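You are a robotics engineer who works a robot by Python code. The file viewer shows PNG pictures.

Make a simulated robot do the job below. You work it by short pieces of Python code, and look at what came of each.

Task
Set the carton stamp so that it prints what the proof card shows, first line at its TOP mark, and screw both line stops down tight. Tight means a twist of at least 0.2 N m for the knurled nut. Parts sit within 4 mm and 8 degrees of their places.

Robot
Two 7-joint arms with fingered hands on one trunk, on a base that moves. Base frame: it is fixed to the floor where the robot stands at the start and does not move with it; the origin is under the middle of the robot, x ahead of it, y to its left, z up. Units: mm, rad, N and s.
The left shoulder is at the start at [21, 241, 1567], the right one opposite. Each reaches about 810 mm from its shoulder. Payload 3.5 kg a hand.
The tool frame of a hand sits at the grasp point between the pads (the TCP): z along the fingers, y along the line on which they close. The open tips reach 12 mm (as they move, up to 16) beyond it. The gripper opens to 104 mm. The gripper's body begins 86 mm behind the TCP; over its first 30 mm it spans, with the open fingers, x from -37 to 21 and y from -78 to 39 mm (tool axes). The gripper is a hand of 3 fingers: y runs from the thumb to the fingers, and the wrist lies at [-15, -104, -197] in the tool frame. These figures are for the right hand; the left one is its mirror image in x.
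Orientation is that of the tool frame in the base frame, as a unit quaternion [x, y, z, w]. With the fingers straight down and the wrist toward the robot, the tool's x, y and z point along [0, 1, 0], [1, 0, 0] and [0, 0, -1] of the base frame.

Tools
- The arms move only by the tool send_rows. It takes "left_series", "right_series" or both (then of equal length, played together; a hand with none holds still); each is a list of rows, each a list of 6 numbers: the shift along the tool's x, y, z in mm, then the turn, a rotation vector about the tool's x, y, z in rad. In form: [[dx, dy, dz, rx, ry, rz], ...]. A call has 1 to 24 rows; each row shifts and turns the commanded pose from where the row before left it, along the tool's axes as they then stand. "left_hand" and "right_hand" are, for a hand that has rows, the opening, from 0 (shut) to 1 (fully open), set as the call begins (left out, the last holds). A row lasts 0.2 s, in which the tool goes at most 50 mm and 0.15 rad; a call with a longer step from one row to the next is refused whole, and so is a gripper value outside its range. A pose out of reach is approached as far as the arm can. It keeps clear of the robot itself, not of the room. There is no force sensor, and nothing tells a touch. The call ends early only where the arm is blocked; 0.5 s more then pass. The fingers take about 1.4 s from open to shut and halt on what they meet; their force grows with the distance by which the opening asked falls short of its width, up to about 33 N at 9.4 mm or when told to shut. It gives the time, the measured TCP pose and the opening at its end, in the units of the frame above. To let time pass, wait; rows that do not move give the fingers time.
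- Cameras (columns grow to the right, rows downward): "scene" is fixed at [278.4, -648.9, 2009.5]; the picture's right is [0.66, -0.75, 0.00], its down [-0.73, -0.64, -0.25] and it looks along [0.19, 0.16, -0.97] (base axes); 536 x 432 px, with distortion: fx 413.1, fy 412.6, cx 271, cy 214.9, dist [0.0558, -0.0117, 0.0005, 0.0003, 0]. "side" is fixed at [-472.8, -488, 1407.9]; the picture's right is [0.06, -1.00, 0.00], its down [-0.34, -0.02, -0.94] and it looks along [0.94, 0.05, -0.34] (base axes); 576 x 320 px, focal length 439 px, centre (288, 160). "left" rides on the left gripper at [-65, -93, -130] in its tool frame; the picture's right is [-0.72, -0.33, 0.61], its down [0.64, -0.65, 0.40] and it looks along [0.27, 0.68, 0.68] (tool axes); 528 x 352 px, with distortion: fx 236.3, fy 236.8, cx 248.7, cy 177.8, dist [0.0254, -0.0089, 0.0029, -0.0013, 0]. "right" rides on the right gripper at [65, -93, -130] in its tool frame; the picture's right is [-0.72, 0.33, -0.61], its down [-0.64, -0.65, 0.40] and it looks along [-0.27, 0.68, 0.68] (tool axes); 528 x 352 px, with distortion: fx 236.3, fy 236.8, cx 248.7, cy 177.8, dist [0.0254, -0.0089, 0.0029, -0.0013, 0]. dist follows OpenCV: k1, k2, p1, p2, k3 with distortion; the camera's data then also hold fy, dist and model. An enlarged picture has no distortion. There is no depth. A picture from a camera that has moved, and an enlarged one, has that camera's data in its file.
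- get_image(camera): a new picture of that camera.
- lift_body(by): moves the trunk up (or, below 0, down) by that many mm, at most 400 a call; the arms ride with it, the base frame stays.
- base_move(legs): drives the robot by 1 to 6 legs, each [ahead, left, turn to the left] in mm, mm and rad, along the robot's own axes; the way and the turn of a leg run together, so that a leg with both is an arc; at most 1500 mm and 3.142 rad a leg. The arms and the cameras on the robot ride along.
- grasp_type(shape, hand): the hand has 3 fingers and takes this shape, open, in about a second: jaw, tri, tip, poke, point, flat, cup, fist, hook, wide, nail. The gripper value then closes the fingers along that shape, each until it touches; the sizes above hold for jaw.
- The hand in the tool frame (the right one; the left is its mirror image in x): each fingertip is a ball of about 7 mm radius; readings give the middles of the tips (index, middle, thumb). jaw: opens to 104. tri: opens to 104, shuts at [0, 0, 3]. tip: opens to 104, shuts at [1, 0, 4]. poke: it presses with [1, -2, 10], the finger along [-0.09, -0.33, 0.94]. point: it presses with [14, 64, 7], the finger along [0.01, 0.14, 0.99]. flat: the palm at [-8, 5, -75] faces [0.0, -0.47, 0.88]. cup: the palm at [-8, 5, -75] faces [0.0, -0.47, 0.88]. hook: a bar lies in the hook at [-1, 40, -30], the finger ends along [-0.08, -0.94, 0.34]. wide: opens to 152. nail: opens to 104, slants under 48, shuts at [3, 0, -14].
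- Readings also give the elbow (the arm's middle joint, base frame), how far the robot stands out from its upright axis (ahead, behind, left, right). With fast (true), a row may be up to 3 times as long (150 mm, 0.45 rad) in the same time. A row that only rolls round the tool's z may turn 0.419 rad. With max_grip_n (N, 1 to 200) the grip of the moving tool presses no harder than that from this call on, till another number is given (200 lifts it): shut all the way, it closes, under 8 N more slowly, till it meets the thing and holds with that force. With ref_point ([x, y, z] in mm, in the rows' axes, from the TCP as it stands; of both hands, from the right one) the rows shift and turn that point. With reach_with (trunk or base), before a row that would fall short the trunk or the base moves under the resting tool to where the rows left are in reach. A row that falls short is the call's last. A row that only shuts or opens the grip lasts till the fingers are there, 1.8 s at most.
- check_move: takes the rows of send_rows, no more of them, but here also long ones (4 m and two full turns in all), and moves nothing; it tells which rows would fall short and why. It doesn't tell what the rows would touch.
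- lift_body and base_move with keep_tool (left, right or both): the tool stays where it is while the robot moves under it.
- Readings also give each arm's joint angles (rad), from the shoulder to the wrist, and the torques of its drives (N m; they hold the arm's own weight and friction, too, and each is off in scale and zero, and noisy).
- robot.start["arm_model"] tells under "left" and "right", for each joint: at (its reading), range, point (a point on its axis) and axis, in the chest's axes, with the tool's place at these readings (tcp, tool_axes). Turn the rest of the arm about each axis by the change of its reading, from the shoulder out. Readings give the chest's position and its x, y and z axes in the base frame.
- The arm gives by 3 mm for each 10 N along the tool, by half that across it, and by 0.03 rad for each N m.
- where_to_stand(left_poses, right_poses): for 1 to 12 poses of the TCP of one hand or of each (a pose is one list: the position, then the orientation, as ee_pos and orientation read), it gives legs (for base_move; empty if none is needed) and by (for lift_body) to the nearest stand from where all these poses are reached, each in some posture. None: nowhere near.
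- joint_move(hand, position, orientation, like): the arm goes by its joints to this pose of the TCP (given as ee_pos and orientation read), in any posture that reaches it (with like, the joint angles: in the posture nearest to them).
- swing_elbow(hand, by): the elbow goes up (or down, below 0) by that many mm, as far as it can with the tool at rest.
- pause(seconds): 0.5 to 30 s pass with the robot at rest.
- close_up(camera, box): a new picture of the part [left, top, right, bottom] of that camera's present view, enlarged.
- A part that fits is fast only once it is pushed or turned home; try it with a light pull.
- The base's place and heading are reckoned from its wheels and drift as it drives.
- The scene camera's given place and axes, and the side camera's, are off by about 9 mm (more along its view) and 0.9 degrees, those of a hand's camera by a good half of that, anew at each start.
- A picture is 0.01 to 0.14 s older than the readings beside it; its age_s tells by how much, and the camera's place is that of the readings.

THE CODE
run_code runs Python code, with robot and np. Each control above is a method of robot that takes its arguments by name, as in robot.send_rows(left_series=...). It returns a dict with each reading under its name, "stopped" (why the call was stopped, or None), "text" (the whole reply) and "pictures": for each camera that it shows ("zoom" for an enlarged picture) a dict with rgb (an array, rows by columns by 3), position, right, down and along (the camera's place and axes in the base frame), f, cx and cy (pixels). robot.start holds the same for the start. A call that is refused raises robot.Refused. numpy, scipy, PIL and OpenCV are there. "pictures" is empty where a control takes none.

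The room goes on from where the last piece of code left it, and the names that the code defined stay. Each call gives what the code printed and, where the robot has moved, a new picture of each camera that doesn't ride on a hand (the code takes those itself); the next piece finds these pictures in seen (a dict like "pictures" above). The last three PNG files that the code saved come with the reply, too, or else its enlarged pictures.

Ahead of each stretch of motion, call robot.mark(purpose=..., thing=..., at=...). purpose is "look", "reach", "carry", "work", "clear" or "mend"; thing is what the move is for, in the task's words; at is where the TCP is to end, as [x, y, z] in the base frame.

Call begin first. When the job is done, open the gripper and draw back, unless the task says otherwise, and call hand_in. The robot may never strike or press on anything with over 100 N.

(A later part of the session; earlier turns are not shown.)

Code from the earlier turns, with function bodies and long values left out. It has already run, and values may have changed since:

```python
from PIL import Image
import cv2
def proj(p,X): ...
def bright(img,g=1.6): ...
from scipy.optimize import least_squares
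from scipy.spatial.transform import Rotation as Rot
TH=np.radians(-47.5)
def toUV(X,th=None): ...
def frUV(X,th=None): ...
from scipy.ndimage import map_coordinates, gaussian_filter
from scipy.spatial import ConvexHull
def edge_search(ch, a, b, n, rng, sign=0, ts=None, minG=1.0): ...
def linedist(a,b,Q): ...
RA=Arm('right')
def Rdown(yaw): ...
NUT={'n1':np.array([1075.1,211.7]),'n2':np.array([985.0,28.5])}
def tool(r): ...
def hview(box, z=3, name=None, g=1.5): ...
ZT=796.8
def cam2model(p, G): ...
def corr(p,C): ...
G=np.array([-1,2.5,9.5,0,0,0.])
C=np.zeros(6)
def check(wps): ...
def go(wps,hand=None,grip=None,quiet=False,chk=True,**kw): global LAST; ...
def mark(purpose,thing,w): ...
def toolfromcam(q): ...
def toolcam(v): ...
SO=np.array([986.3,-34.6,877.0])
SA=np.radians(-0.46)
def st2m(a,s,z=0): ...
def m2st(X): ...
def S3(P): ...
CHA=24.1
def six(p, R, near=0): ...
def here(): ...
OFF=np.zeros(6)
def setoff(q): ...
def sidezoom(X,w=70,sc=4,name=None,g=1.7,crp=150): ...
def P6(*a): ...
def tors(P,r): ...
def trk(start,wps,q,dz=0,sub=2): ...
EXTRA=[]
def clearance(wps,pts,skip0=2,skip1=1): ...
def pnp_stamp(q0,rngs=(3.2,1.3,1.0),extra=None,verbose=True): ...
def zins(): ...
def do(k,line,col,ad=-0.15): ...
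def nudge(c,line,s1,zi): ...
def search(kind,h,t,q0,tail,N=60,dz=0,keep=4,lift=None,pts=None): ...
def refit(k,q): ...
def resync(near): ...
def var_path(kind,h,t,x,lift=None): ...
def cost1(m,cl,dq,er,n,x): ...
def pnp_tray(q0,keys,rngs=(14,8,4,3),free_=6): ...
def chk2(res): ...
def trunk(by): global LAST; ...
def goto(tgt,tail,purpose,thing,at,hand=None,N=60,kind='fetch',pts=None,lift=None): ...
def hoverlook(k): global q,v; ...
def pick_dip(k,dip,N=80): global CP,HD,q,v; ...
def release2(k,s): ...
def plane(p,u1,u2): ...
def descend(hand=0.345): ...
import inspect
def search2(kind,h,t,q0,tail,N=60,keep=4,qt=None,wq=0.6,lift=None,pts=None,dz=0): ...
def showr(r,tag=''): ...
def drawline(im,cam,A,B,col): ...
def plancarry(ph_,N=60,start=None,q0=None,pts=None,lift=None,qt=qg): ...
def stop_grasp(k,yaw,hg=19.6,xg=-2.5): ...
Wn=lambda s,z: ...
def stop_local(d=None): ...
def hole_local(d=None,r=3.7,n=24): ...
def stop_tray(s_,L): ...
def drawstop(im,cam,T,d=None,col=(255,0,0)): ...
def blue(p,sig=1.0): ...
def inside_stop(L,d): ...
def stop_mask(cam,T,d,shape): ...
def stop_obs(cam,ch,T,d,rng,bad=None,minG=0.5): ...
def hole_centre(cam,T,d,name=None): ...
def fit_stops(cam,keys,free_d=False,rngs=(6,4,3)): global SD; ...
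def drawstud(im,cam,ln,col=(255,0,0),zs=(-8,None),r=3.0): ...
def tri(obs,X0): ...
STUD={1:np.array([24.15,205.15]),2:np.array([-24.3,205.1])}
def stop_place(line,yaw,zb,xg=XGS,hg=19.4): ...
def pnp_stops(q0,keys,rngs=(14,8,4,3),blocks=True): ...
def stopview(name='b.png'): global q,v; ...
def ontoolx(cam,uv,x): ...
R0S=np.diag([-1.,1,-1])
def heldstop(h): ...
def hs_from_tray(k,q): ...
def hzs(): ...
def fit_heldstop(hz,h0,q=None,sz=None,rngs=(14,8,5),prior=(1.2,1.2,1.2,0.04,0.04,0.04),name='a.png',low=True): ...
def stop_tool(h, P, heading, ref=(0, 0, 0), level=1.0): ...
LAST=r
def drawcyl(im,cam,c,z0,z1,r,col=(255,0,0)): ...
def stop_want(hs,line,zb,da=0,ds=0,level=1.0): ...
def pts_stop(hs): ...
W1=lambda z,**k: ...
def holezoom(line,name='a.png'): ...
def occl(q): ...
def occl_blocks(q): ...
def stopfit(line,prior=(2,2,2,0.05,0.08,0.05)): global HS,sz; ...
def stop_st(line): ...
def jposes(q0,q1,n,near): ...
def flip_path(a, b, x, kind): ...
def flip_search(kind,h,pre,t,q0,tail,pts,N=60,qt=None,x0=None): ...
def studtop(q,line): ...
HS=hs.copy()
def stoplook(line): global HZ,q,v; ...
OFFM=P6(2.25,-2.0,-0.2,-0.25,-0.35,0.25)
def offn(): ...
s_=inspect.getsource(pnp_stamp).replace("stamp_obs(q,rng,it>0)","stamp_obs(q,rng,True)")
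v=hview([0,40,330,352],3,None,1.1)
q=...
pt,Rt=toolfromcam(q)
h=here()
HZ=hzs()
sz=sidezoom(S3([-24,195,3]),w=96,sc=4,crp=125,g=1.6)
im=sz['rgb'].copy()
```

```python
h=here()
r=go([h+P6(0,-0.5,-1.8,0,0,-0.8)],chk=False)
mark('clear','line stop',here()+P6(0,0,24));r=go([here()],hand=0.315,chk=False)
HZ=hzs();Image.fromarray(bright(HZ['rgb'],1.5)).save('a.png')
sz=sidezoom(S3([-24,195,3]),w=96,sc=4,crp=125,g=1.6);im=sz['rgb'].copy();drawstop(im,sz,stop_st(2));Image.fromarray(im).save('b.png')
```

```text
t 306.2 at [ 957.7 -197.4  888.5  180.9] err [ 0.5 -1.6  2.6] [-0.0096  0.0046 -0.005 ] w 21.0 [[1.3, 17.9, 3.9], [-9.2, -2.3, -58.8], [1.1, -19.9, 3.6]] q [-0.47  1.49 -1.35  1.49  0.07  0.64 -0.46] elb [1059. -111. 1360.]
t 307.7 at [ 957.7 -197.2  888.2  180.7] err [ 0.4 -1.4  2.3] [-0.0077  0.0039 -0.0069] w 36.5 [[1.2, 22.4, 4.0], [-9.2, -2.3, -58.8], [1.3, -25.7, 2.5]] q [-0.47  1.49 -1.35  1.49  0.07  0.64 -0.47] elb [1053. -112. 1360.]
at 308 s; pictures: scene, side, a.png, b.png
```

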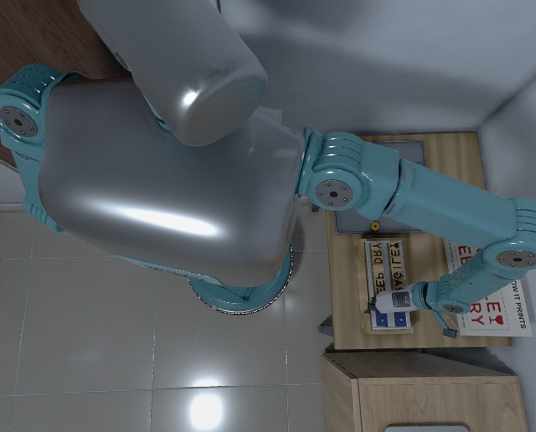

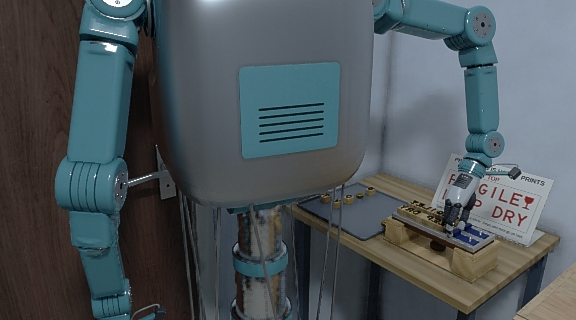

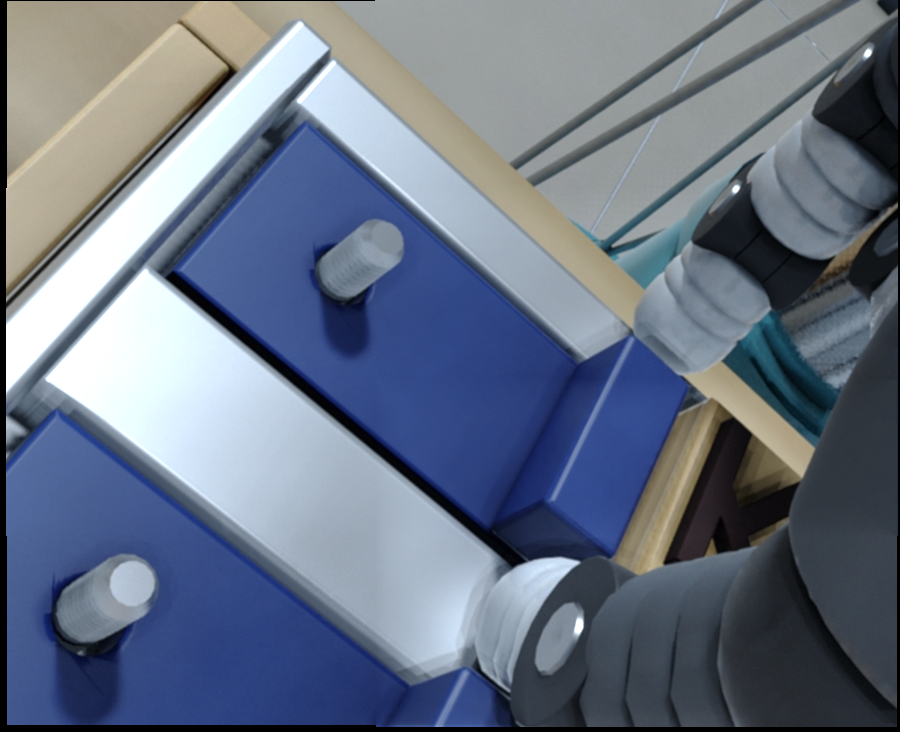

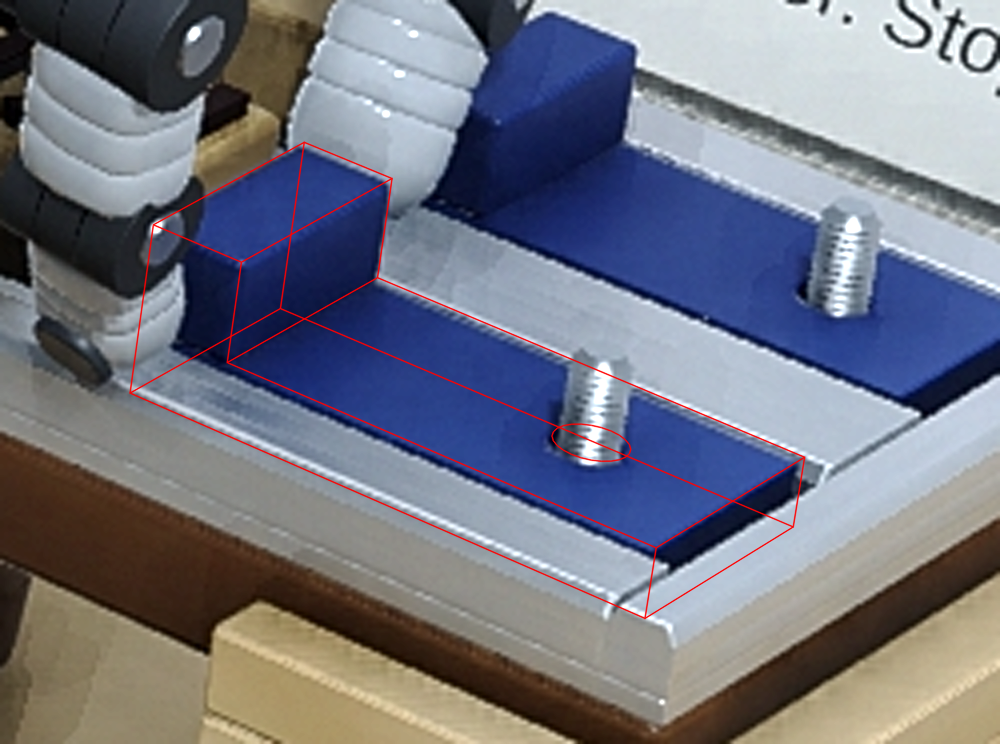

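```python
EXTRA.append((*st2m(-CHA,168.2)[:2],SA,14,5,SO[2]+12))
q0=np.array(LAST['right_joint angles']);h=here()
def axis_pose(line,z,yaw): return P6(st2m(*STUD[line],z),yaw)-P6(OFFM[:3])
def sim(line,seq,q,z=18,start=None,verbose=True):
    cur=axis_pose(line,z,seq[0]) if start is None else start
    for y in seq:
        t=axis_pose(line,z,y);n=max(2,int(abs(y-cur[3])/12));w=[cur+(t-cur)*i/n for i in range(1,n+1)]
        Q,E,Wr,er=trk(cur,w,q);m=np.minimum(Q-RA.lim[:,0],RA.lim[:,1]-Q);i=np.unravel_index(m.argmin(),m.shape)
        if verbose: print('  to',y,Q[-1].round(2),'minmargin',m.min().round(2),'j',i[1]+1,'@',round(w[i[0]][3]),'torso',tors(E,55).min().round(0),'maxdq/12deg',np.abs(np.diff(np.r_[[q],Q],axis=0)).max().round(2),'err',round(er,3))
        q=Q[-1];cur=t
    return q
for line in (1,2):
    for seq in ([300,130,300,130,300,130,300,130],[300,-40,300,-40,300,-40],[280,40,280,40,280,40]):
        print(line,seq[:2]);sim(line,seq,q0,start=h)
```

```text
1 [300, 130]
  to 300 [-1.14  1.41 -0.59  1.93 -2.86  0.95  0.47] minmargin 0.01 j 1 @ 300 torso 223.0 maxdq/12deg 0.88 err 0.237
  to 130 [-1.14  1.19 -0.64  1.04  0.43  1.09 -0.13] minmargin 0.01 j 1 @ 154 torso 206.0 maxdq/12deg 0.41 err 0.007
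  to 300 [-1.14 -0.39  1.62  2.31 -2.86  1.83 -2.9 ] minmargin 0.01 j 1 @ 300 torso 208.0 maxdq/12deg 3.51 err 1.078
  to 130 [-0.59  0.29  1.53  1.04 -2.19  1.93  0.51] minmargin 0.01 j 1 @ 288 torso 88.0 maxdq/12deg 2.26 err 0.517
  to 300 [-1.14  0.23  0.67  1.84 -2.86  1.21 -1.18] minmargin 0.01 j 1 @ 288 torso 90.0 maxdq/12deg 0.31 err 0.11
  to 130 [-0.54  0.29  1.61  1.04 -2.29  1.97  0.48] minmargin 0.01 j 1 @ 288 torso 86.0 maxdq/12deg 0.26 err 0.379
  to 300 [-1.14  0.23  0.67  1.84 -2.86  1.21 -1.18] minmargin 0.01 j 1 @ 288 torso 89.0 maxdq/12deg 0.31 err 0.11
  to 130 [-0.54  0.29  1.61  1.04 -2.29  1.97  0.48] minmargin 0.01 j 1 @ 288 torso 86.0 maxdq/12deg 0.26 err 0.379
1 [300, -40]
  to 300 [-1.14  1.41 -0.59  1.93 -2.86  0.95  0.47] minmargin 0.01 j 1 @ 300 torso 223.0 maxdq/12deg 0.88 err 0.237
  to -40 [-0.76 -0.39  1.28  2.13  2.86  0.25 -1.83] minmargin 0.01 j 1 @ 154 torso 53.0 maxdq/12deg 2.18 err 1.161
  to 300 [-0.84  1.43 -0.96  1.91  0.21 -0.93 -2.55] minmargin 0.01 j 1 @ -28 torso 67.0 maxdq/12deg 1.75 err 1.254
  to -40 [-0.54 -0.39  1.39  1.91  0.08 -0.91  0.72] minmargin 0.01 j 1 @ 227 torso -41.0 maxdq/12deg 0.98 err 0.109
  to 300 [-0.84  1.43 -0.96  1.91  0.21 -0.93 -2.55] minmargin 0.01 j 1 @ 9 torso -28.0 maxdq/12deg 1.75 err 1.254
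  to -40 [-0.54 -0.39  1.39  1.91  0.08 -0.91  0.72] minmargin 0.01 j 1 @ 227 torso -41.0 maxdq/12deg 0.98 err 0.109
1 [280, 40]
  to 280 [-0.32  1.5  -1.46  1.87 -2.59  0.73  0.67] minmargin 0.27 j 5 @ 280 torso 224.0 maxdq/12deg 0.4 err 0.006
  to 40 [-0.95  1.22 -1.19  1.48  1.9   1.26  0.12] minmargin 0.2 j 1 @ 40 torso 204.0 maxdq/12deg 0.45 err 0.009
  to 280 [-0.27  1.5  -1.5   1.87 -2.59  0.73  0.67] minmargin 0.22 j 1 @ 52 torso 204.0 maxdq/12deg 0.45 err 0.009
  to 40 [-0.92  1.23 -1.24  1.48  1.91  1.27  0.12] minmargin 0.24 j 1 @ 40 torso 205.0 maxdq/12deg 0.45 err 0.009
  to 280 [-0.23  1.5  -1.55  1.87 -2.59  0.73  0.68] minmargin 0.25 j 1 @ 52 torso 205.0 maxdq/12deg 0.45 err 0.009
  to 40 [-0.88  1.23 -1.29  1.48  1.93  1.29  0.13] minmargin 0.27 j 1 @ 40 torso 205.0 maxdq/12deg 0.45 err 0.009
2 [300, 130]
  to 300 [ 1.27  1.66 -2.56  1.99 -2.86  0.92  1.17] minmargin 0.01 j 3 @ 300 torso 217.0 maxdq/12deg 1.59 err 0.057
  to 130 [-0.14  1.27 -2.2   1.24  1.17  1.26 -0.57] minmargin 0.01 j 5 @ 288 torso 211.0 maxdq/12deg 0.74 err 0.263
  to 300 [ 1.32  1.68 -2.56  2.   -2.86  0.93  1.14] minmargin 0.01 j 3 @ 227 torso 212.0 maxdq/12deg 0.81 err 0.226
  to 130 [-0.14  1.27 -2.2   1.24  1.17  1.26 -0.57] minmargin 0.01 j 5 @ 288 torso 211.0 maxdq/12deg 0.79 err 0.289
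  to 300 [ 1.32  1.68 -2.56  2.   -2.86  0.93  1.14] minmargin 0.01 j 3 @ 227 torso 212.0 maxdq/12deg 0.81 err 0.226
  to 130 [-0.14  1.27 -2.2   1.24  1.17  1.26 -0.57] minmargin 0.01 j 5 @ 288 torso 211.0 maxdq/12deg 0.79 err 0.289
  to 300 [ 1.32  1.68 -2.56  2.   -2.86  0.93  1.14] minmargin 0.01 j 3 @ 227 torso 212.0 maxdq/12deg 0.81 err 0.226
  to 130 [-0.14  1.27 -2.2   1.24  1.17  1.26 -0.57] minmargin 0.01 j 5 @ 288 torso 211.0 maxdq/12deg 0.79 err 0.289
2 [300, -40]
  to 300 [ 1.27  1.66 -2.56  1.99 -2.86  0.92  1.17] minmargin 0.01 j 3 @ 300 torso 217.0 maxdq/12deg 1.59 err 0.057
  to -40 [-1.14 -0.39  1.32  2.37  2.86  0.58 -2.69] minmargin 0.01 j 1 @ -40 torso 184.0 maxdq/12deg 3.19 err 0.974
  to 300 [ 2.96  1.49 -0.24  1.99 -2.86  0.92  1.17] minmargin 0.01 j 1 @ -16 torso -67.0 maxdq/12deg 4.5 err 2.305
  to -40 [ 0.23 -0.31  2.33  1.97  0.27 -0.99 -0.35] minmargin 0.01 j 1 @ 166 torso -94.0 maxdq/12deg 5.71 err 2.868
  to 300 [-0.37  1.38 -1.51  2.    0.15 -1.07 -2.4 ] minmargin 0.01 j 1 @ 203 torso -81.0 maxdq/12deg 2.58 err 2.017
  to -40 [ 2.16  2.14  2.56  1.89 -0.02 -1.35  2.99] minmargin 0.01 j 1 @ 215 torso 148.0 maxdq/12deg 4.44 err 1.48
2 [280, 40]
  to 280 [-0.32  1.44 -1.49  1.97 -2.71  0.86  0.82] minmargin 0.15 j 5 @ 280 torso 222.0 maxdq/12deg 0.47 err 0.009
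  to 40 [-0.97  1.16 -1.2   1.56  1.91  1.33 -0.01] minmargin 0.19 j 1 @ 40 torso 199.0 maxdq/12deg 0.55 err 0.01
  to 280 [-0.26  1.44 -1.55  1.97 -2.71  0.86  0.83] minmargin 0.15 j 5 @ 280 torso 199.0 maxdq/12deg 0.55 err 0.011
  to 40 [-0.91  1.17 -1.27  1.56  1.93  1.35 -0.  ] minmargin 0.24 j 1 @ 40 torso 200.0 maxdq/12deg 0.55 err 0.01
  to 280 [-0.2   1.44 -1.62  1.97 -2.72  0.85  0.84] minmargin 0.15 j 5 @ 280 torso 200.0 maxdq/12deg 0.56 err 0.011
  to 40 [-0.86  1.17 -1.34  1.56  1.95  1.37  0.01] minmargin 0.29 j 1 @ 40 torso 200.0 maxdq/12deg 0.56 err 0.011
at 308 s; pictures: none, as the robot has not moved
```

```python
def yellow(p,sig=1.0):
    im=np.asarray(p['rgb']).astype(float);im=np.stack([gaussian_filter(im[...,i],sig) for i in range(3)],-1)
    return 100*(im[...,1]-im[...,2])/(im[...,2]+im[...,1]+10)
def nut_grasp(k,yaw,hg=11.2):
    a=np.radians(yaw);x=np.array([-np.sin(a),np.cos(a)]);return P6(NUT[k]-0.5*x,ZT+hg,yaw)
PTS_N=np.array([[0,25,12],[0,-25,12],[8,25,6],[-8,25,6],[9,38,-3],[-9,38,-3],[10,63,-30],[-22,60,-35],[24,30,-85]])
GP=nut_grasp('n2',180);h=here();q0=np.array(LAST['right_joint angles'])
F=search2('fetch',h,GP+P6(0,0,26)-P6(1.5,-1.2,0),q0,[GP],30,3,None,pts=PTS_N)
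for f in F: showr(f,'F')
p=F[0][3];print(np.array(p).round(0));t_=check(p+[GP]);print(t_)
assert t_.startswith('every') and F[0][1][4]>10
mark('reach','knurled nut',GP)
r=go(p[:2],chk=False,quiet=True) if False else None
r=go(p,chk=False)
v=hview([0,60,330,352],3);q=cam2model(corr(v,C),G);setoff(q)
HZ=hview([170,160,300,290],6);hq=cam2model(corr(HZ,C),G);im=bright(hq['rgb'],1.5).copy();drawcyl(im,hq,NUT['n2'],ZT+2,ZT+12.2,13);Image.fromarray(im).save('a.png')
sz=sidezoom(frUV([*NUT['n2'],ZT+20]),w=80,sc=3,crp=150,g=1.6);im=sz['rgb'].copy();drawcyl(im,sz,NUT['n2'],ZT+2,ZT+12.2,13);Image.fromarray(im).save('c.png')
```

```text
F 0.34 [  0.87 197.93   0.21   0.    11.49 263.98] 10 [ 42.9  38.8   8.1   0.3   0.3   1.  -10.8 -11.1] [-0.04  1.14 -0.98  1.23 -0.97  0.88  0.64]
F 0.44 [  0.82 194.98   0.26   0.    20.46 247.57] 10 [ 31.4  45.   27.7   0.    0.1   0.6 -14.    9.8] [-0.14  1.11 -0.81  1.23 -1.07  0.93  0.68]
F 0.62 [  0.7  186.3    0.31   0.01  21.15 239.39] 11 [11.4 32.  41.6  0.4  0.7  0.9 -3.2 24.6] [-0.28  1.02 -0.52  1.23 -1.27  1.04  0.73]
[[ 957. -196.  894.  181.   -1.   -1.]
 [ 957. -196.  910.  181.   -1.   -1.]
 [ 968. -171.  930.  181.   -2.   -2.]
 [ 977. -136.  935.  181.   -3.   -4.]
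 [ 984. -101.  933.  181.   -4.   -5.]
 [ 990.  -66.  927.  181.   -5.   -5.]
 [ 993.  -32.  915.  180.   -5.   -5.]
 [ 993.   -2.  896.  180.   -4.   -4.]
 [ 988.   21.  868.  180.   -2.   -2.]
 [ 982.   29.  834.  180.    0.    0.]]
every row is in reach
t 310.2 at [983.4  26.5 832.7 179.8] err [ 1.9 -2.3 -1.3] [-0.0034  0.0078 -0.0042] w 32.8 [[0.4, 23.0, 4.2], [-9.8, -4.5, -47.2], [-0.2, -25.1, 2.3]] q [-0.06  1.24 -0.99  1.36 -0.94  0.84  0.67] elb [1046.  -83. 1288.]
seen tool [982.68  25.72 833.13 179.81  -0.49   0.16] off [ 1.18 -3.08 -0.87 -0.19 -0.49  0.16]
at 310 s; pictures: scene, side, a.png, c.png
```

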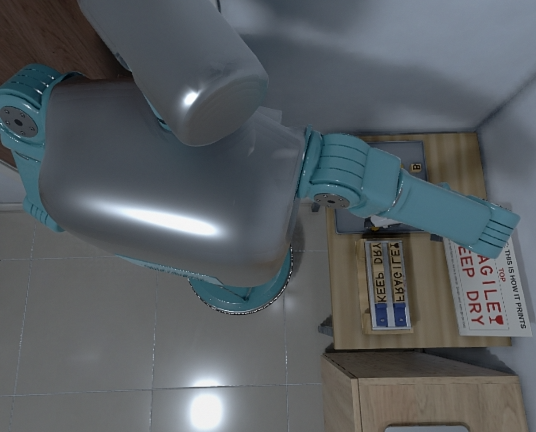

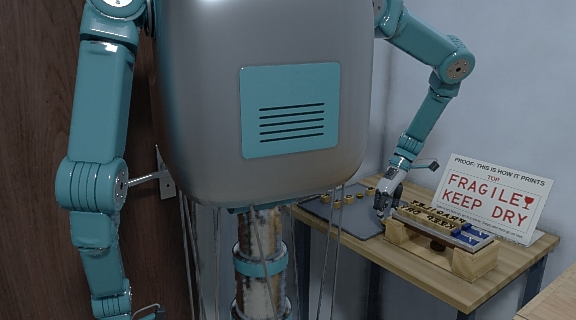

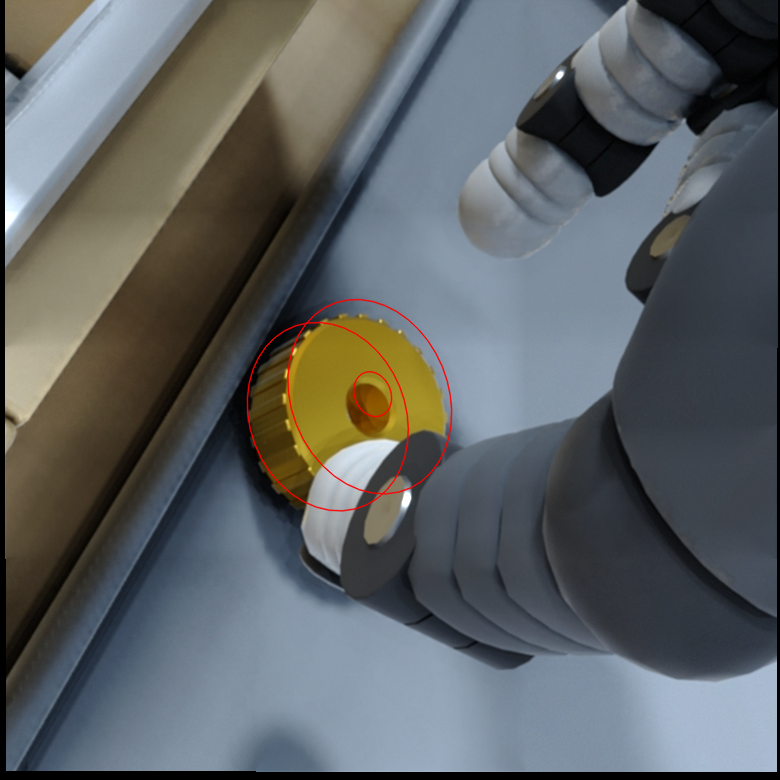

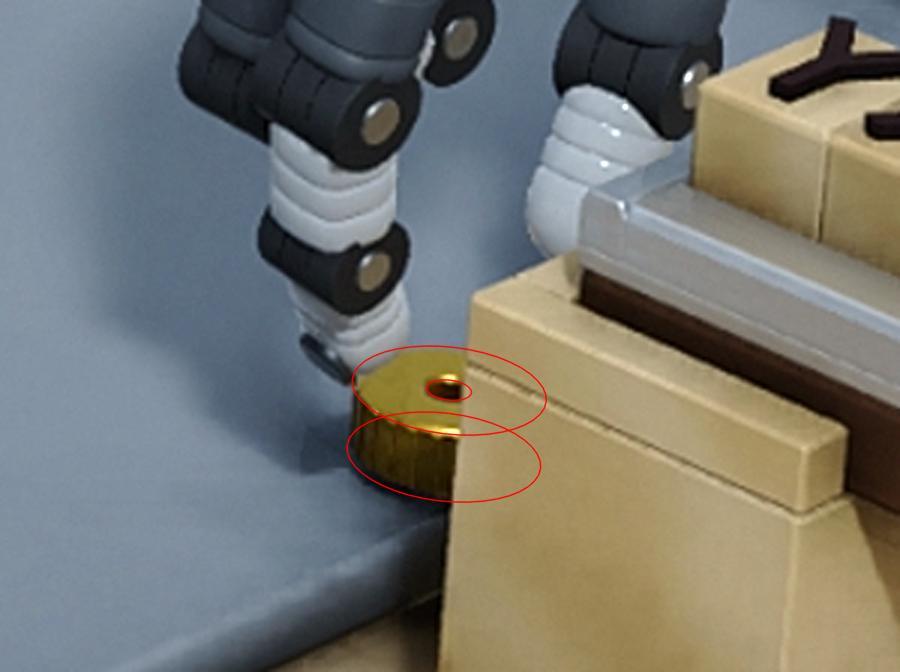

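```python
NH=12.2;NR=13.1
def nut_local(r,z,n=48):
    a=np.linspace(0,2*np.pi,n,endpoint=False);return np.c_[r*np.cos(a),r*np.sin(a),z+0*a]
def nutT(h):   # h: top centre in the tool frame + tilt(x,y); local z up, top at NH
    R=Rot.from_rotvec([h[3],h[4],0]).as_matrix()@R0S
    return lambda L: h[:3]+(np.atleast_2d(L)-[0,0,NH])@R.T
def drawnut(im,cam,T,col=(255,0,0)):
    for r_,z in ((NR,NH),(NR,2),(3.5,NH)): cv2.polylines(im,[(proj(cam,T(nut_local(r_,z)))*16).round().astype(np.int32)],True,col,1,cv2.LINE_AA,4)
def nut_sil(cam,ch,T,rng,bad=None,minG=0.8):
    L=np.r_[nut_local(NR,NH-0.3),nut_local(NR,2.3)];P=T(L);uv=proj(cam,P);hl=ConvexHull(uv).vertices;cen=uv.mean(0);ob=[]
    for i,j in zip(hl,np.roll(hl,-1)):
        d=uv[j]-uv[i];ln=np.linalg.norm(d);nn=np.array([d[1],-d[0]])/ln;sg=np.sign(nn@(uv[i]-cen))
        for t in ([0.5] if (i<48)==(j<48) else [0.25,0.5,0.75]):
            c=uv[i]+d*t
            if bad is not None and bad(P[i]*(1-t)+P[j]*t,c): continue
            pi=(c-sg*nn*(rng+4)).round().astype(int)
            if pi.min()<0 or pi[0]>=ch.shape[1] or pi[1]>=ch.shape[0] or ch[pi[1],pi[0]]<22: continue
            Q=edge_search(ch,uv[i],uv[j],0,rng,-sg,[t],minG)
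            if len(Q): ob.append((i,j,Q))
    return L,ob
def nut_hole(cam,T):
    g=np.arange(-7,7.01,0.1);X,Y=np.meshgrid(g,g);uv=proj(cam,T(np.c_[X.ravel(),Y.ravel(),np.full(X.size,NH)]))
    im=np.stack([map_coordinates(np.asarray(cam['rgb'])[...,c].astype(float),[uv[:,1],uv[:,0]],order=1).reshape(X.shape) for c in range(3)],-1)
    gm=gaussian_filter(np.log(im[...,1]+8),1.5);gy,gx=np.gradient(gm);a=np.linspace(0,2*np.pi,60,endpoint=False);best=(-9,)
    okm=(im[...,1]-im[...,2])/(im[...,1]+im[...,2]+10)>0.12
    for r_ in (3.2,3.35,3.5,3.65):
        K=np.zeros((81,81,2),np.float32)
        for t in a: K[int(round(40+10*r_*np.sin(t))),int(round(40+10*r_*np.cos(t)))]+=[np.cos(t),np.sin(t)]
        m=cv2.filter2D(np.clip(gx*okm,-.06,.06).astype(np.float32),-1,K[...,0])+cv2.filter2D(np.clip(gy*okm,-.06,.06).astype(np.float32),-1,K[...,1]);m=m[40:-40,40:-40]
        i,j=np.unravel_index(m.argmax(),m.shape);best=max(best,(float(m.max()),g[j+40],g[i+40],r_))
    return best
def fit_nut(hz,h0,prior=(1.5,1.5,0.8,0.02,0.02),rngs=(22,10,6),name='a.png',q=None,sz=None,verbose=True):
    tq=toolcam(hz);ch=yellow(tq,2.0);h=np.array(h0,float);pr=np.array(prior);tips=np.array(LAST['right_fingertips'])
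    th=proj(tq,tips[2]+np.array([[0,0,0],[0,-3,-8],[0,-6,-17]]));sc=tq['f']/165
    bad=lambda P,c: np.linalg.norm(th-c,axis=1).min()<sc*11.5 or (P[1]<-6 and P[0]<3)
    if sz is not None:
        pt,Rt=toolfromcam(q);chs=yellow(sz,2.5)
        fp=proj(sz,pt+np.array([tips[0],tips[0]+[0,7,-7],tips[0]+[0,13,-13],tips[2],tips[2]+[0,-4,-12]])@Rt.T);dep=(pt+tips[[0,0,0,2,2]]@Rt.T-pt-Rt@h[:3])@sz['along']
        bads=lambda P,c: ((np.linalg.norm(fp-c,axis=1)<sz['f']/1200*10)&(dep<5)).any()
    for rng in rngs:
        T=nutT(h);L,ob=nut_sil(tq,ch,T,rng,bad);hb=nut_hole(tq,T);hc=proj(tq,T([hb[1],hb[2],NH]))[0]
        os_=nut_sil(sz,chs,lambda L:pt+T(L)@Rt.T,rng,bads,0.5)[1] if sz is not None else []
        def f(x):
            T=nutT(x);P=T(L);uv=proj(tq,P);r=[linedist(uv[i],uv[j],Q) for i,j,Q in ob]+([proj(tq,T([0,0,NH]))[0]-hc]*5 if hb[0]>0.5 else [])
            if os_: us=proj(sz,pt+P@Rt.T);r+=[0.7*linedist(us[i],us[j],Q) for i,j,Q in os_]
            return np.concatenate(r+[(x-h0)/pr*2])
        s=least_squares(f,h,loss='soft_l1',f_scale=1.5,x_scale=pr);h=s.x
    T=nutT(h);im=bright(tq['rgb'],1.4).copy();drawnut(im,tq,T)
    for i,j,Q in ob: cv2.circle(im,tuple(Q[0].round().astype(int)),2,(0,255,0),-1)
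    if sz is not None:
        im2=bright(sz['rgb'],1.6).copy();drawnut(im2,sz,lambda L:pt+T(L)@Rt.T)
        for i,j,Q in os_: cv2.circle(im2,tuple(Q[0].round().astype(int)),2,(0,255,0),-1)
        for ln in (1,2): drawstud(im2,sz,ln,(255,255,0),(None,),2.1)
        Hh=min(im.shape[0],im2.shape[0]);im=np.hstack([im[:Hh,60:660],im2[:Hh]])
    if name: Image.fromarray(im).save(name)
    if verbose: print('nut in tool',h[:3].round(2),'tilt',np.degrees(h[3:]).round(1),'hole',np.round(hb,2),'med',np.median(np.abs(s.fun[:-5])).round(2),'n',len(ob),len(os_))
    return h
def hzn(): return hview([178,160,300,280],6)
def nut_guess(k,q,dz=1.3):
    pt,Rt=toolfromcam(q);c=Rt.T@(frUV([*NUT[k],ZT+NH-dz])-pt);up=Rt.T@np.array([0,0,1.]);return np.r_[c,up[1],-up[0]]
HN=fit_nut(HZ,nut_guess('n2',q));print(nut_guess('n2',q))
h=here();pt,Rt=toolfromcam(q);d=toUV(Rt@(HN[:3]-[0.5,0,0]));print('to go',d.round(2))
t=h+P6(d[0],d[1],d[2]+0.3);t[:3]+=0.5*(OFF[:3]+[0,0,1.3]-[1.5,-2,0.2])*[0.6,0.6,1]
r=go([P6(t[:2],h[2]-6,t[3:]),t+P6(0,0,9),t+P6(0,0,3),t],chk=False)
HZ=hzn();HN=fit_nut(HZ,[0.5,0,0.3,0,0],prior=(2,2,1,0.01,0.01))
sz=sidezoom(frUV([*NUT['n2'],ZT+15]),w=80,sc=3,crp=150,g=1.6,name='c.png')
```

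```text
nut in tool [-4.25  0.92 29.69] tilt [ 1.7 -0.6] hole [ 3.87 -0.1  -0.1   3.5 ] med 0.76 n 30 0
[-1.45539256 -0.53726335 25.42698405  0.00857589 -0.00273033]
to go [ -1.16   4.67 -29.69]
t 311.5 at [980.9  30.9 809.7 179.8] err [ 0.6 -2.2  4.9] [-0.0053  0.0085 -0.0042] w 33.8 [[0.4, 23.0, 4.2], [-9.8, -4.5, -47.2], [-0.2, -25.1, 2.3]] q [-0.02  1.14 -1.    1.23 -0.96  0.88  0.65] elb [1032.  -77. 1263.]
nut in tool [0.26 0.05 5.67] tilt [-0.1 -0.6] hole [ 4.05 -0.   -0.2   3.5 ] med 1.2 n 41 0
at 312 s; pictures: scene, side, a.png, c.png
```

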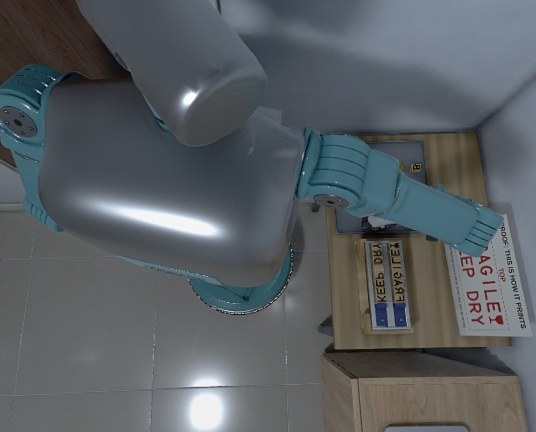

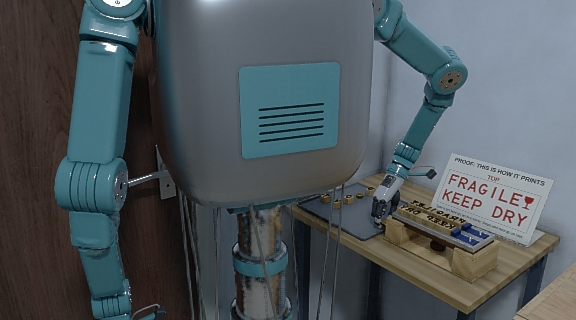

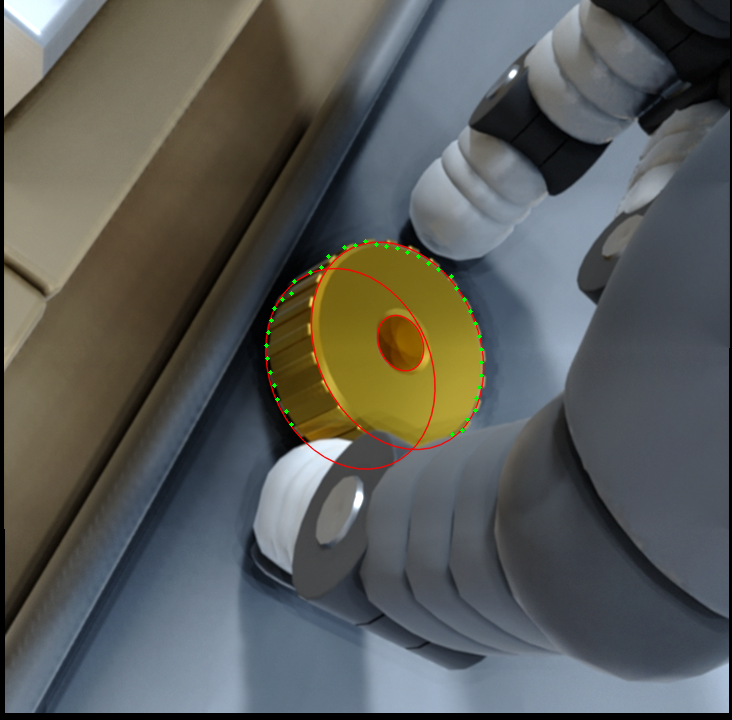

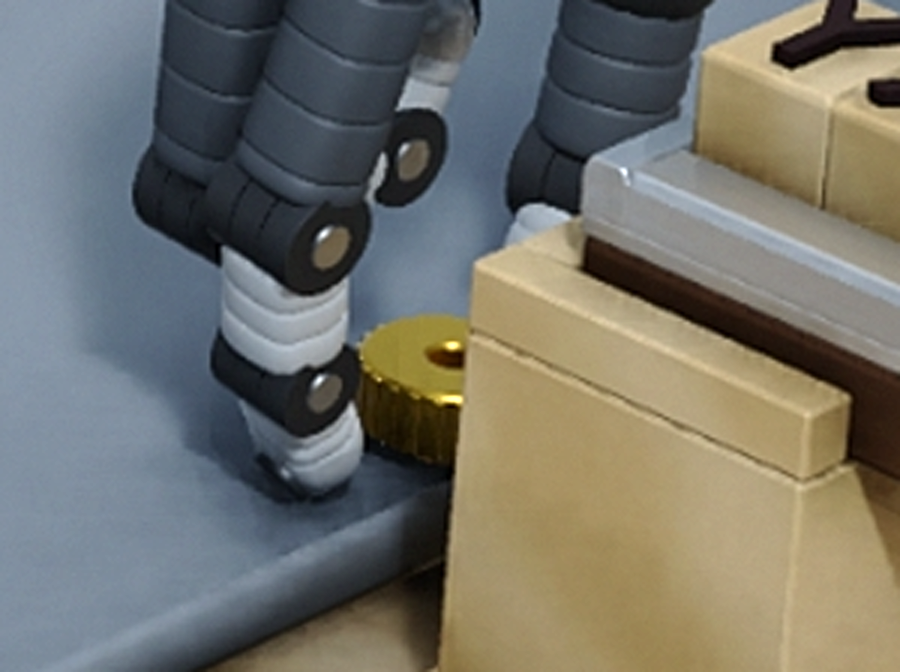

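```python
for NR in (12.4,12.6):
    HN=fit_nut(HZ,[2.5,-3,0.6,0,0],prior=(3,3,3,0.005,0.005))
NR=12.6
HN=fit_nut(HZ,[2.5,-3,0.7,0,0],prior=(3,3,0.1,0.005,0.005))
h=here();d=toUV(tool(LAST)[1]@(HN[:3]-[0.5,0,0]));print(d)
mark('mend','knurled nut',GP)
r=go([h+P6(0,0,5.9),h+P6(d[0]-0.5,d[1],5.9)],chk=False)
HZ=hzn();HN=fit_nut(HZ,[0.5,0,1.2,0,0],prior=(3,3,1,0.005,0.005))
sz=sidezoom(frUV([*NUT['n2'],ZT+15]),w=80,sc=3,crp=150,g=1.6,name='c.png')
```

```text
nut in tool [ 3.08 -4.21 -0.41] tilt [-0.1 -0.1] hole [ 4.08 -0.2  -0.3   3.35] med 1.25 n 38 0
nut in tool [ 2.32 -3.07  1.2 ] tilt [-0.1 -0.1] hole [ 4.08 -0.1  -0.3   3.35] med 1.3 n 39 0
nut in tool [ 2.52 -3.38  0.71] tilt [-0.1 -0. ] hole [ 4.09 -0.1  -0.3   3.35] med 1.37 n 38 0
[ 3.36920689 -2.03106788 -0.72895365]
t 312.4 at [986.6  28.9 809.2 179.8] err [ 3.5 -2.2 -1.4] [-0.0042  0.0059 -0.0042] w 32.9 [[0.4, 23.0, 4.2], [-9.8, -4.5, -47.2], [0.1, -24.7, 3.6]] q [-0.03  1.15 -1.    1.23 -0.96  0.88  0.64] elb [1029.  -76. 1262.]
nut in tool [1.33 0.56 2.18] tilt [-0.  -0.1] hole [ 4.11 -0.2  -0.2   3.35] med 1.41 n 41 0
at 312 s; pictures: scene, side, a.png, c.png
```

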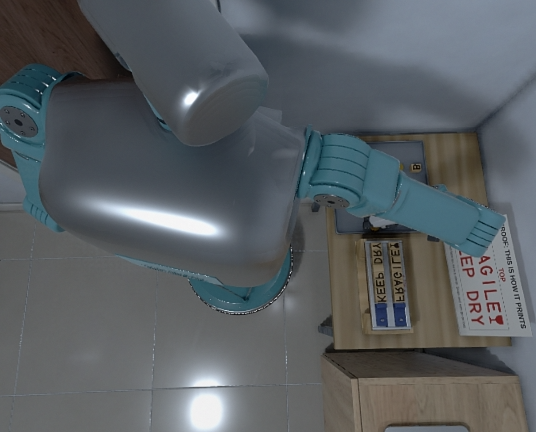

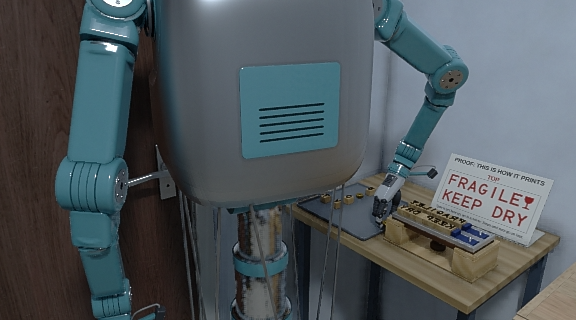

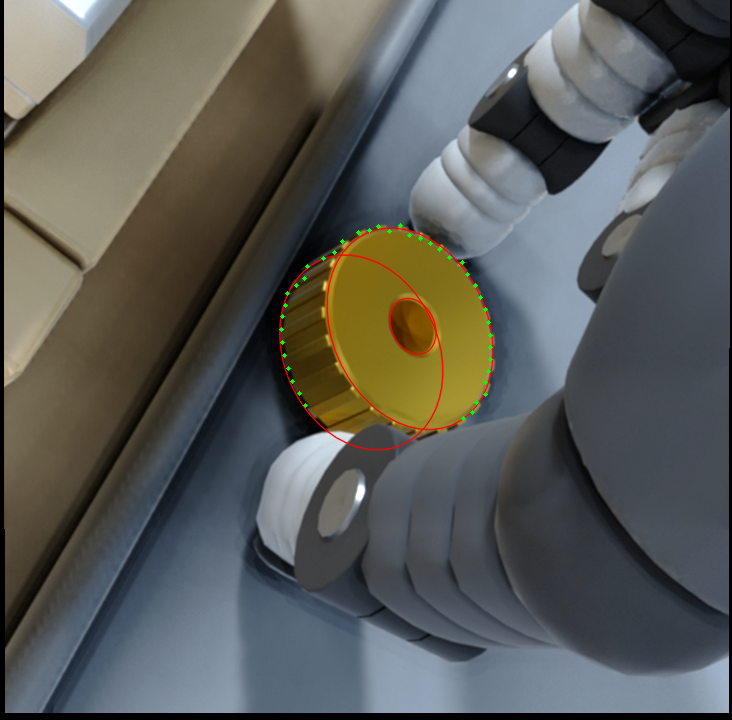

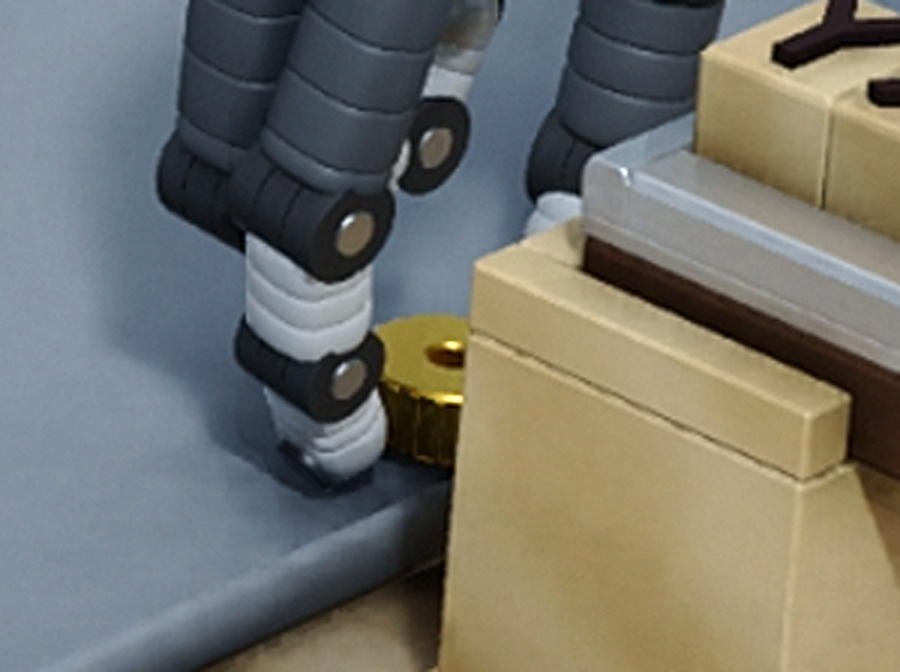

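```python
h=here();t=h+P6(0,-0.5,-0.9)
mark('reach','knurled nut',t)
r=go([t,t,t,t],hand=0,grip=14,chk=False)
HZ=hzn();HN=fit_nut(HZ,[0.7,0,1,0,0],prior=(3,3,1,0.01,0.01),name='b.png')
assert 15<r['right_grip_width']<28
mark('carry','knurled nut',axis_pose(1,23,270))
r=go([t+P6(0,0.5,5),t+P6(0,2,16),t+P6(0,5,36)],chk=False)
HZ=hzn();v=hview([0,60,330,352],3);q=cam2model(corr(v,C),G);pt,Rt=toolfromcam(q)
HN=fit_nut(HZ,HN,prior=(3,3,1,0.05,0.05))
sz=sidezoom(pt+Rt@[0,0,5],w=80,sc=3,crp=150,g=1.6,name='c.png')
```

```text
t 313.7 at [985.5  30.2 808.2 179.8] err [ 2.4 -0.4 -1.5] [-0.0042  0.0059 -0.0042] w 20.6 [[1.6, 14.8, 4.0], [-8.0, -3.8, -51.2], [-0.7, -18.4, 2.8]] q [-0.02  1.14 -1.    1.22 -0.96  0.88  0.64] elb [1031.  -75. 1258.]
nut in tool [1.19 0.37 2.33] tilt [ 0.3 -1.3] hole [ 4.08 -0.1  -0.    3.35] med 0.79 n 35 0
t 314.8 at [985.8  34.6 843.6 179.8] err [ 2.7 -1.  -2.2] [-0.0042  0.0059 -0.0042] w 16.8 [[0.1, 16.1, 3.6], [-8.1, -3.6, -57.1], [0.8, -18.4, 3.1]] q [-0.05  1.27 -0.99  1.4  -0.94  0.84  0.71] elb [1049.  -77. 1294.]
nut in tool [0.49 1.83 4.28] tilt [ 1.8 -1.6] hole [ 4.42 -0.1  -0.2   3.35] med 1.03 n 34 0
at 315 s; pictures: scene, side, b.png, a.png, c.png
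```

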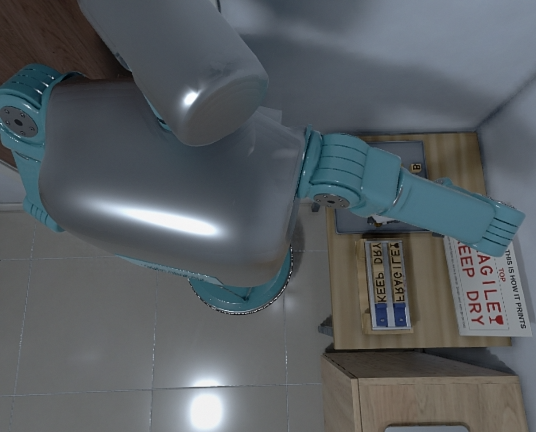

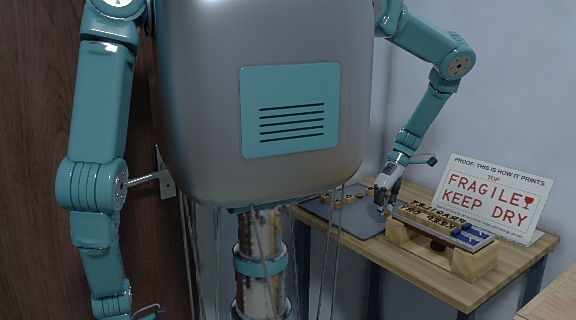

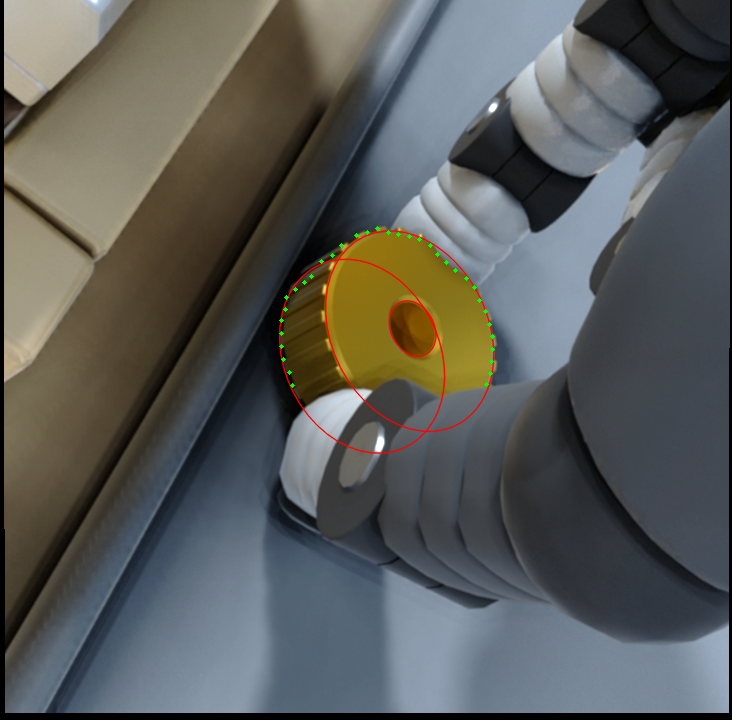

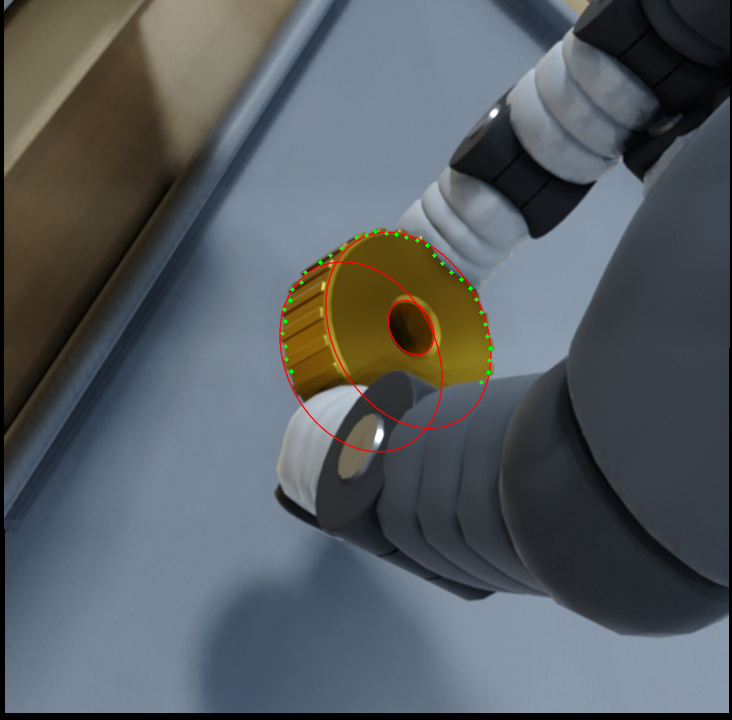

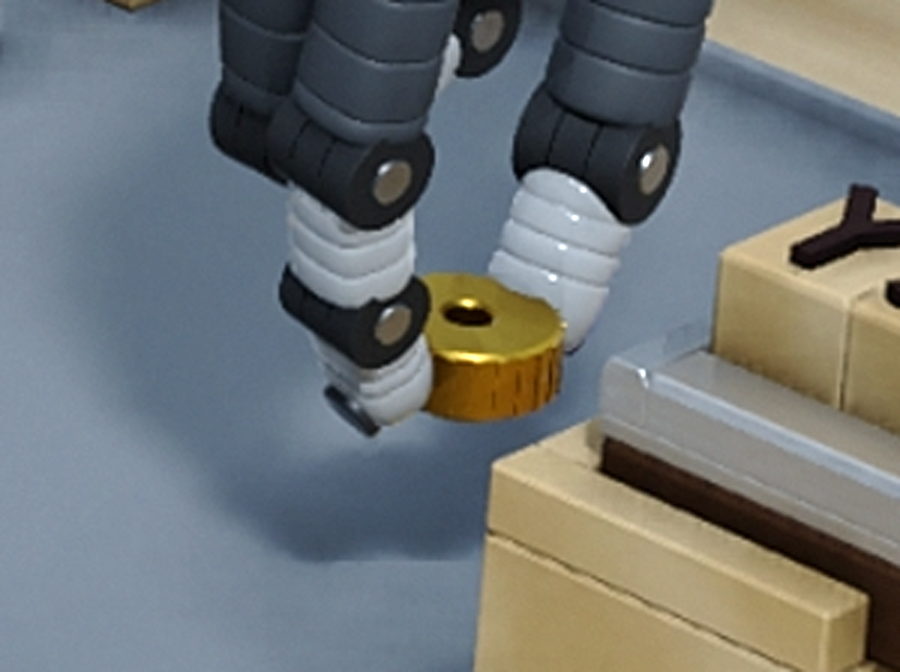

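```python
NR=12.35;HN=np.array([2.3,-0.9,0.5,0,0]);nB=NUT.pop('n2')
def nut_want(hn,line,zb,yaw,level=1.0,da=0,ds=0):
    Rt=Rdown(np.radians(yaw)+TH)@Rot.from_rotvec([hn[3]*level,hn[4]*level,0]).as_matrix().T
    w=six(S3([STUD[line][0]+da,STUD[line][1]+ds,zb])-Rt@nutT(hn)([0,0,0])[0],Rt,yaw);return w
PTS_NH=np.r_[[[14,0,13],[-11,0,13],[0,18,13],[0,-19,12]],PTS_N[4:]]
PH=nut_want(HN,1,16,272)-P6(OFFM[:3]);h=here();q0=np.array(LAST['right_joint angles'])
Cc=search2('carry',h,PH,q0,[PH-P6(0,0,8)],60,3,np.array([-0.3,1.5,-1.46,1.87,-2.5,0.73,0.6]),0.3,lift=10,pts=PTS_NH)
for c_ in Cc: showr(c_,'C')
p=Cc[0][3][2:];print(np.array(p).round(0));t_=check(p+[PH-P6(0,0,8)]);print(t_,clearance([h]+p,PTS_NH,0,1))
assert t_.startswith('every') and clearance([h]+p,PTS_NH,0,1)[0]>8
r=go(p,chk=False)
v=hview([0,40,330,352],3,None,1.1);q=cam2model(corr(v,C),G);setoff(q)
im=bright(q['rgb'],1.3).copy()
for ln in (1,2): drawstud(im,q,ln,(255,0,0),(None,),2.1);drawstop(im,q,stop_st(ln))
Image.fromarray(im).save('b.png')
sz=sidezoom(S3([*STUD[1],14]),w=96,sc=4,crp=125,g=1.6,name='c.png')
```

```text
C 0.38 [  0.41 199.51   0.21   0.    18.29 227.24] 14 [ 16.9 -45.6  38.2   0.3   0.8   0.8   8.6   7.2] [-0.31  1.52 -1.45  1.86 -2.44  0.66  0.65]
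C 0.38 [  0.41 199.74   0.22   0.    12.14 235.82] 14 [11.5 21.6  0.   0.1  0.4  0.7 -1.1 10.3] [-0.38  1.52 -1.37  1.86 -2.44  0.66  0.65]
C 0.39 [  0.41 199.56   0.21   0.    13.61 219.14] 14 [ 8.8  7.3  4.6  0.4  0.4  0.9 -5.1 11.4] [-0.32  1.52 -1.44  1.86 -2.44  0.66  0.65]
[[ 985.   31.  875.  188.    1.    1.]
 [ 987.   20.  892.  196.    1.    1.]
 [ 989.    3.  908.  203.    2.    2.]
 [ 992.  -19.  922.  211.    3.    2.]
 [ 995.  -44.  934.  219.    3.    3.]
 [ 998.  -74.  945.  227.    4.    3.]
 [1000. -107.  954.  234.    4.    3.]
 [1003. -143.  960.  242.    4.    3.]
 [1004. -179.  961.  249.    3.    3.]
 [1005. -214.  955.  257.    2.    2.]
 [1005. -237.  934.  264.    1.    0.]
 [1004. -239.  904.  272.    0.    0.]]
every row is in reach (np.float64(18.285444851996804), np.float64(227.23555371163525))
t 317.7 at [1002.5 -242.   904.2  -88.3] err [-1.8 -3.1 -0. ] [-0.0025  0.0054 -0.0059] w 16.8 [[0.1, 16.1, 3.6], [-8.1, -2.7, -58.2], [-1.3, -17.6, 3.1]] q [-0.33  1.55 -1.45  1.88 -2.45  0.65  0.67] elb [1065. -104. 1374.]
seen tool [1003.18 -241.25  905.76  271.65   -0.03   -0.34] off [-1.1  -2.33  1.56 -0.35 -0.03 -0.34]
at 318 s; pictures: scene, side, b.png, c.png
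```

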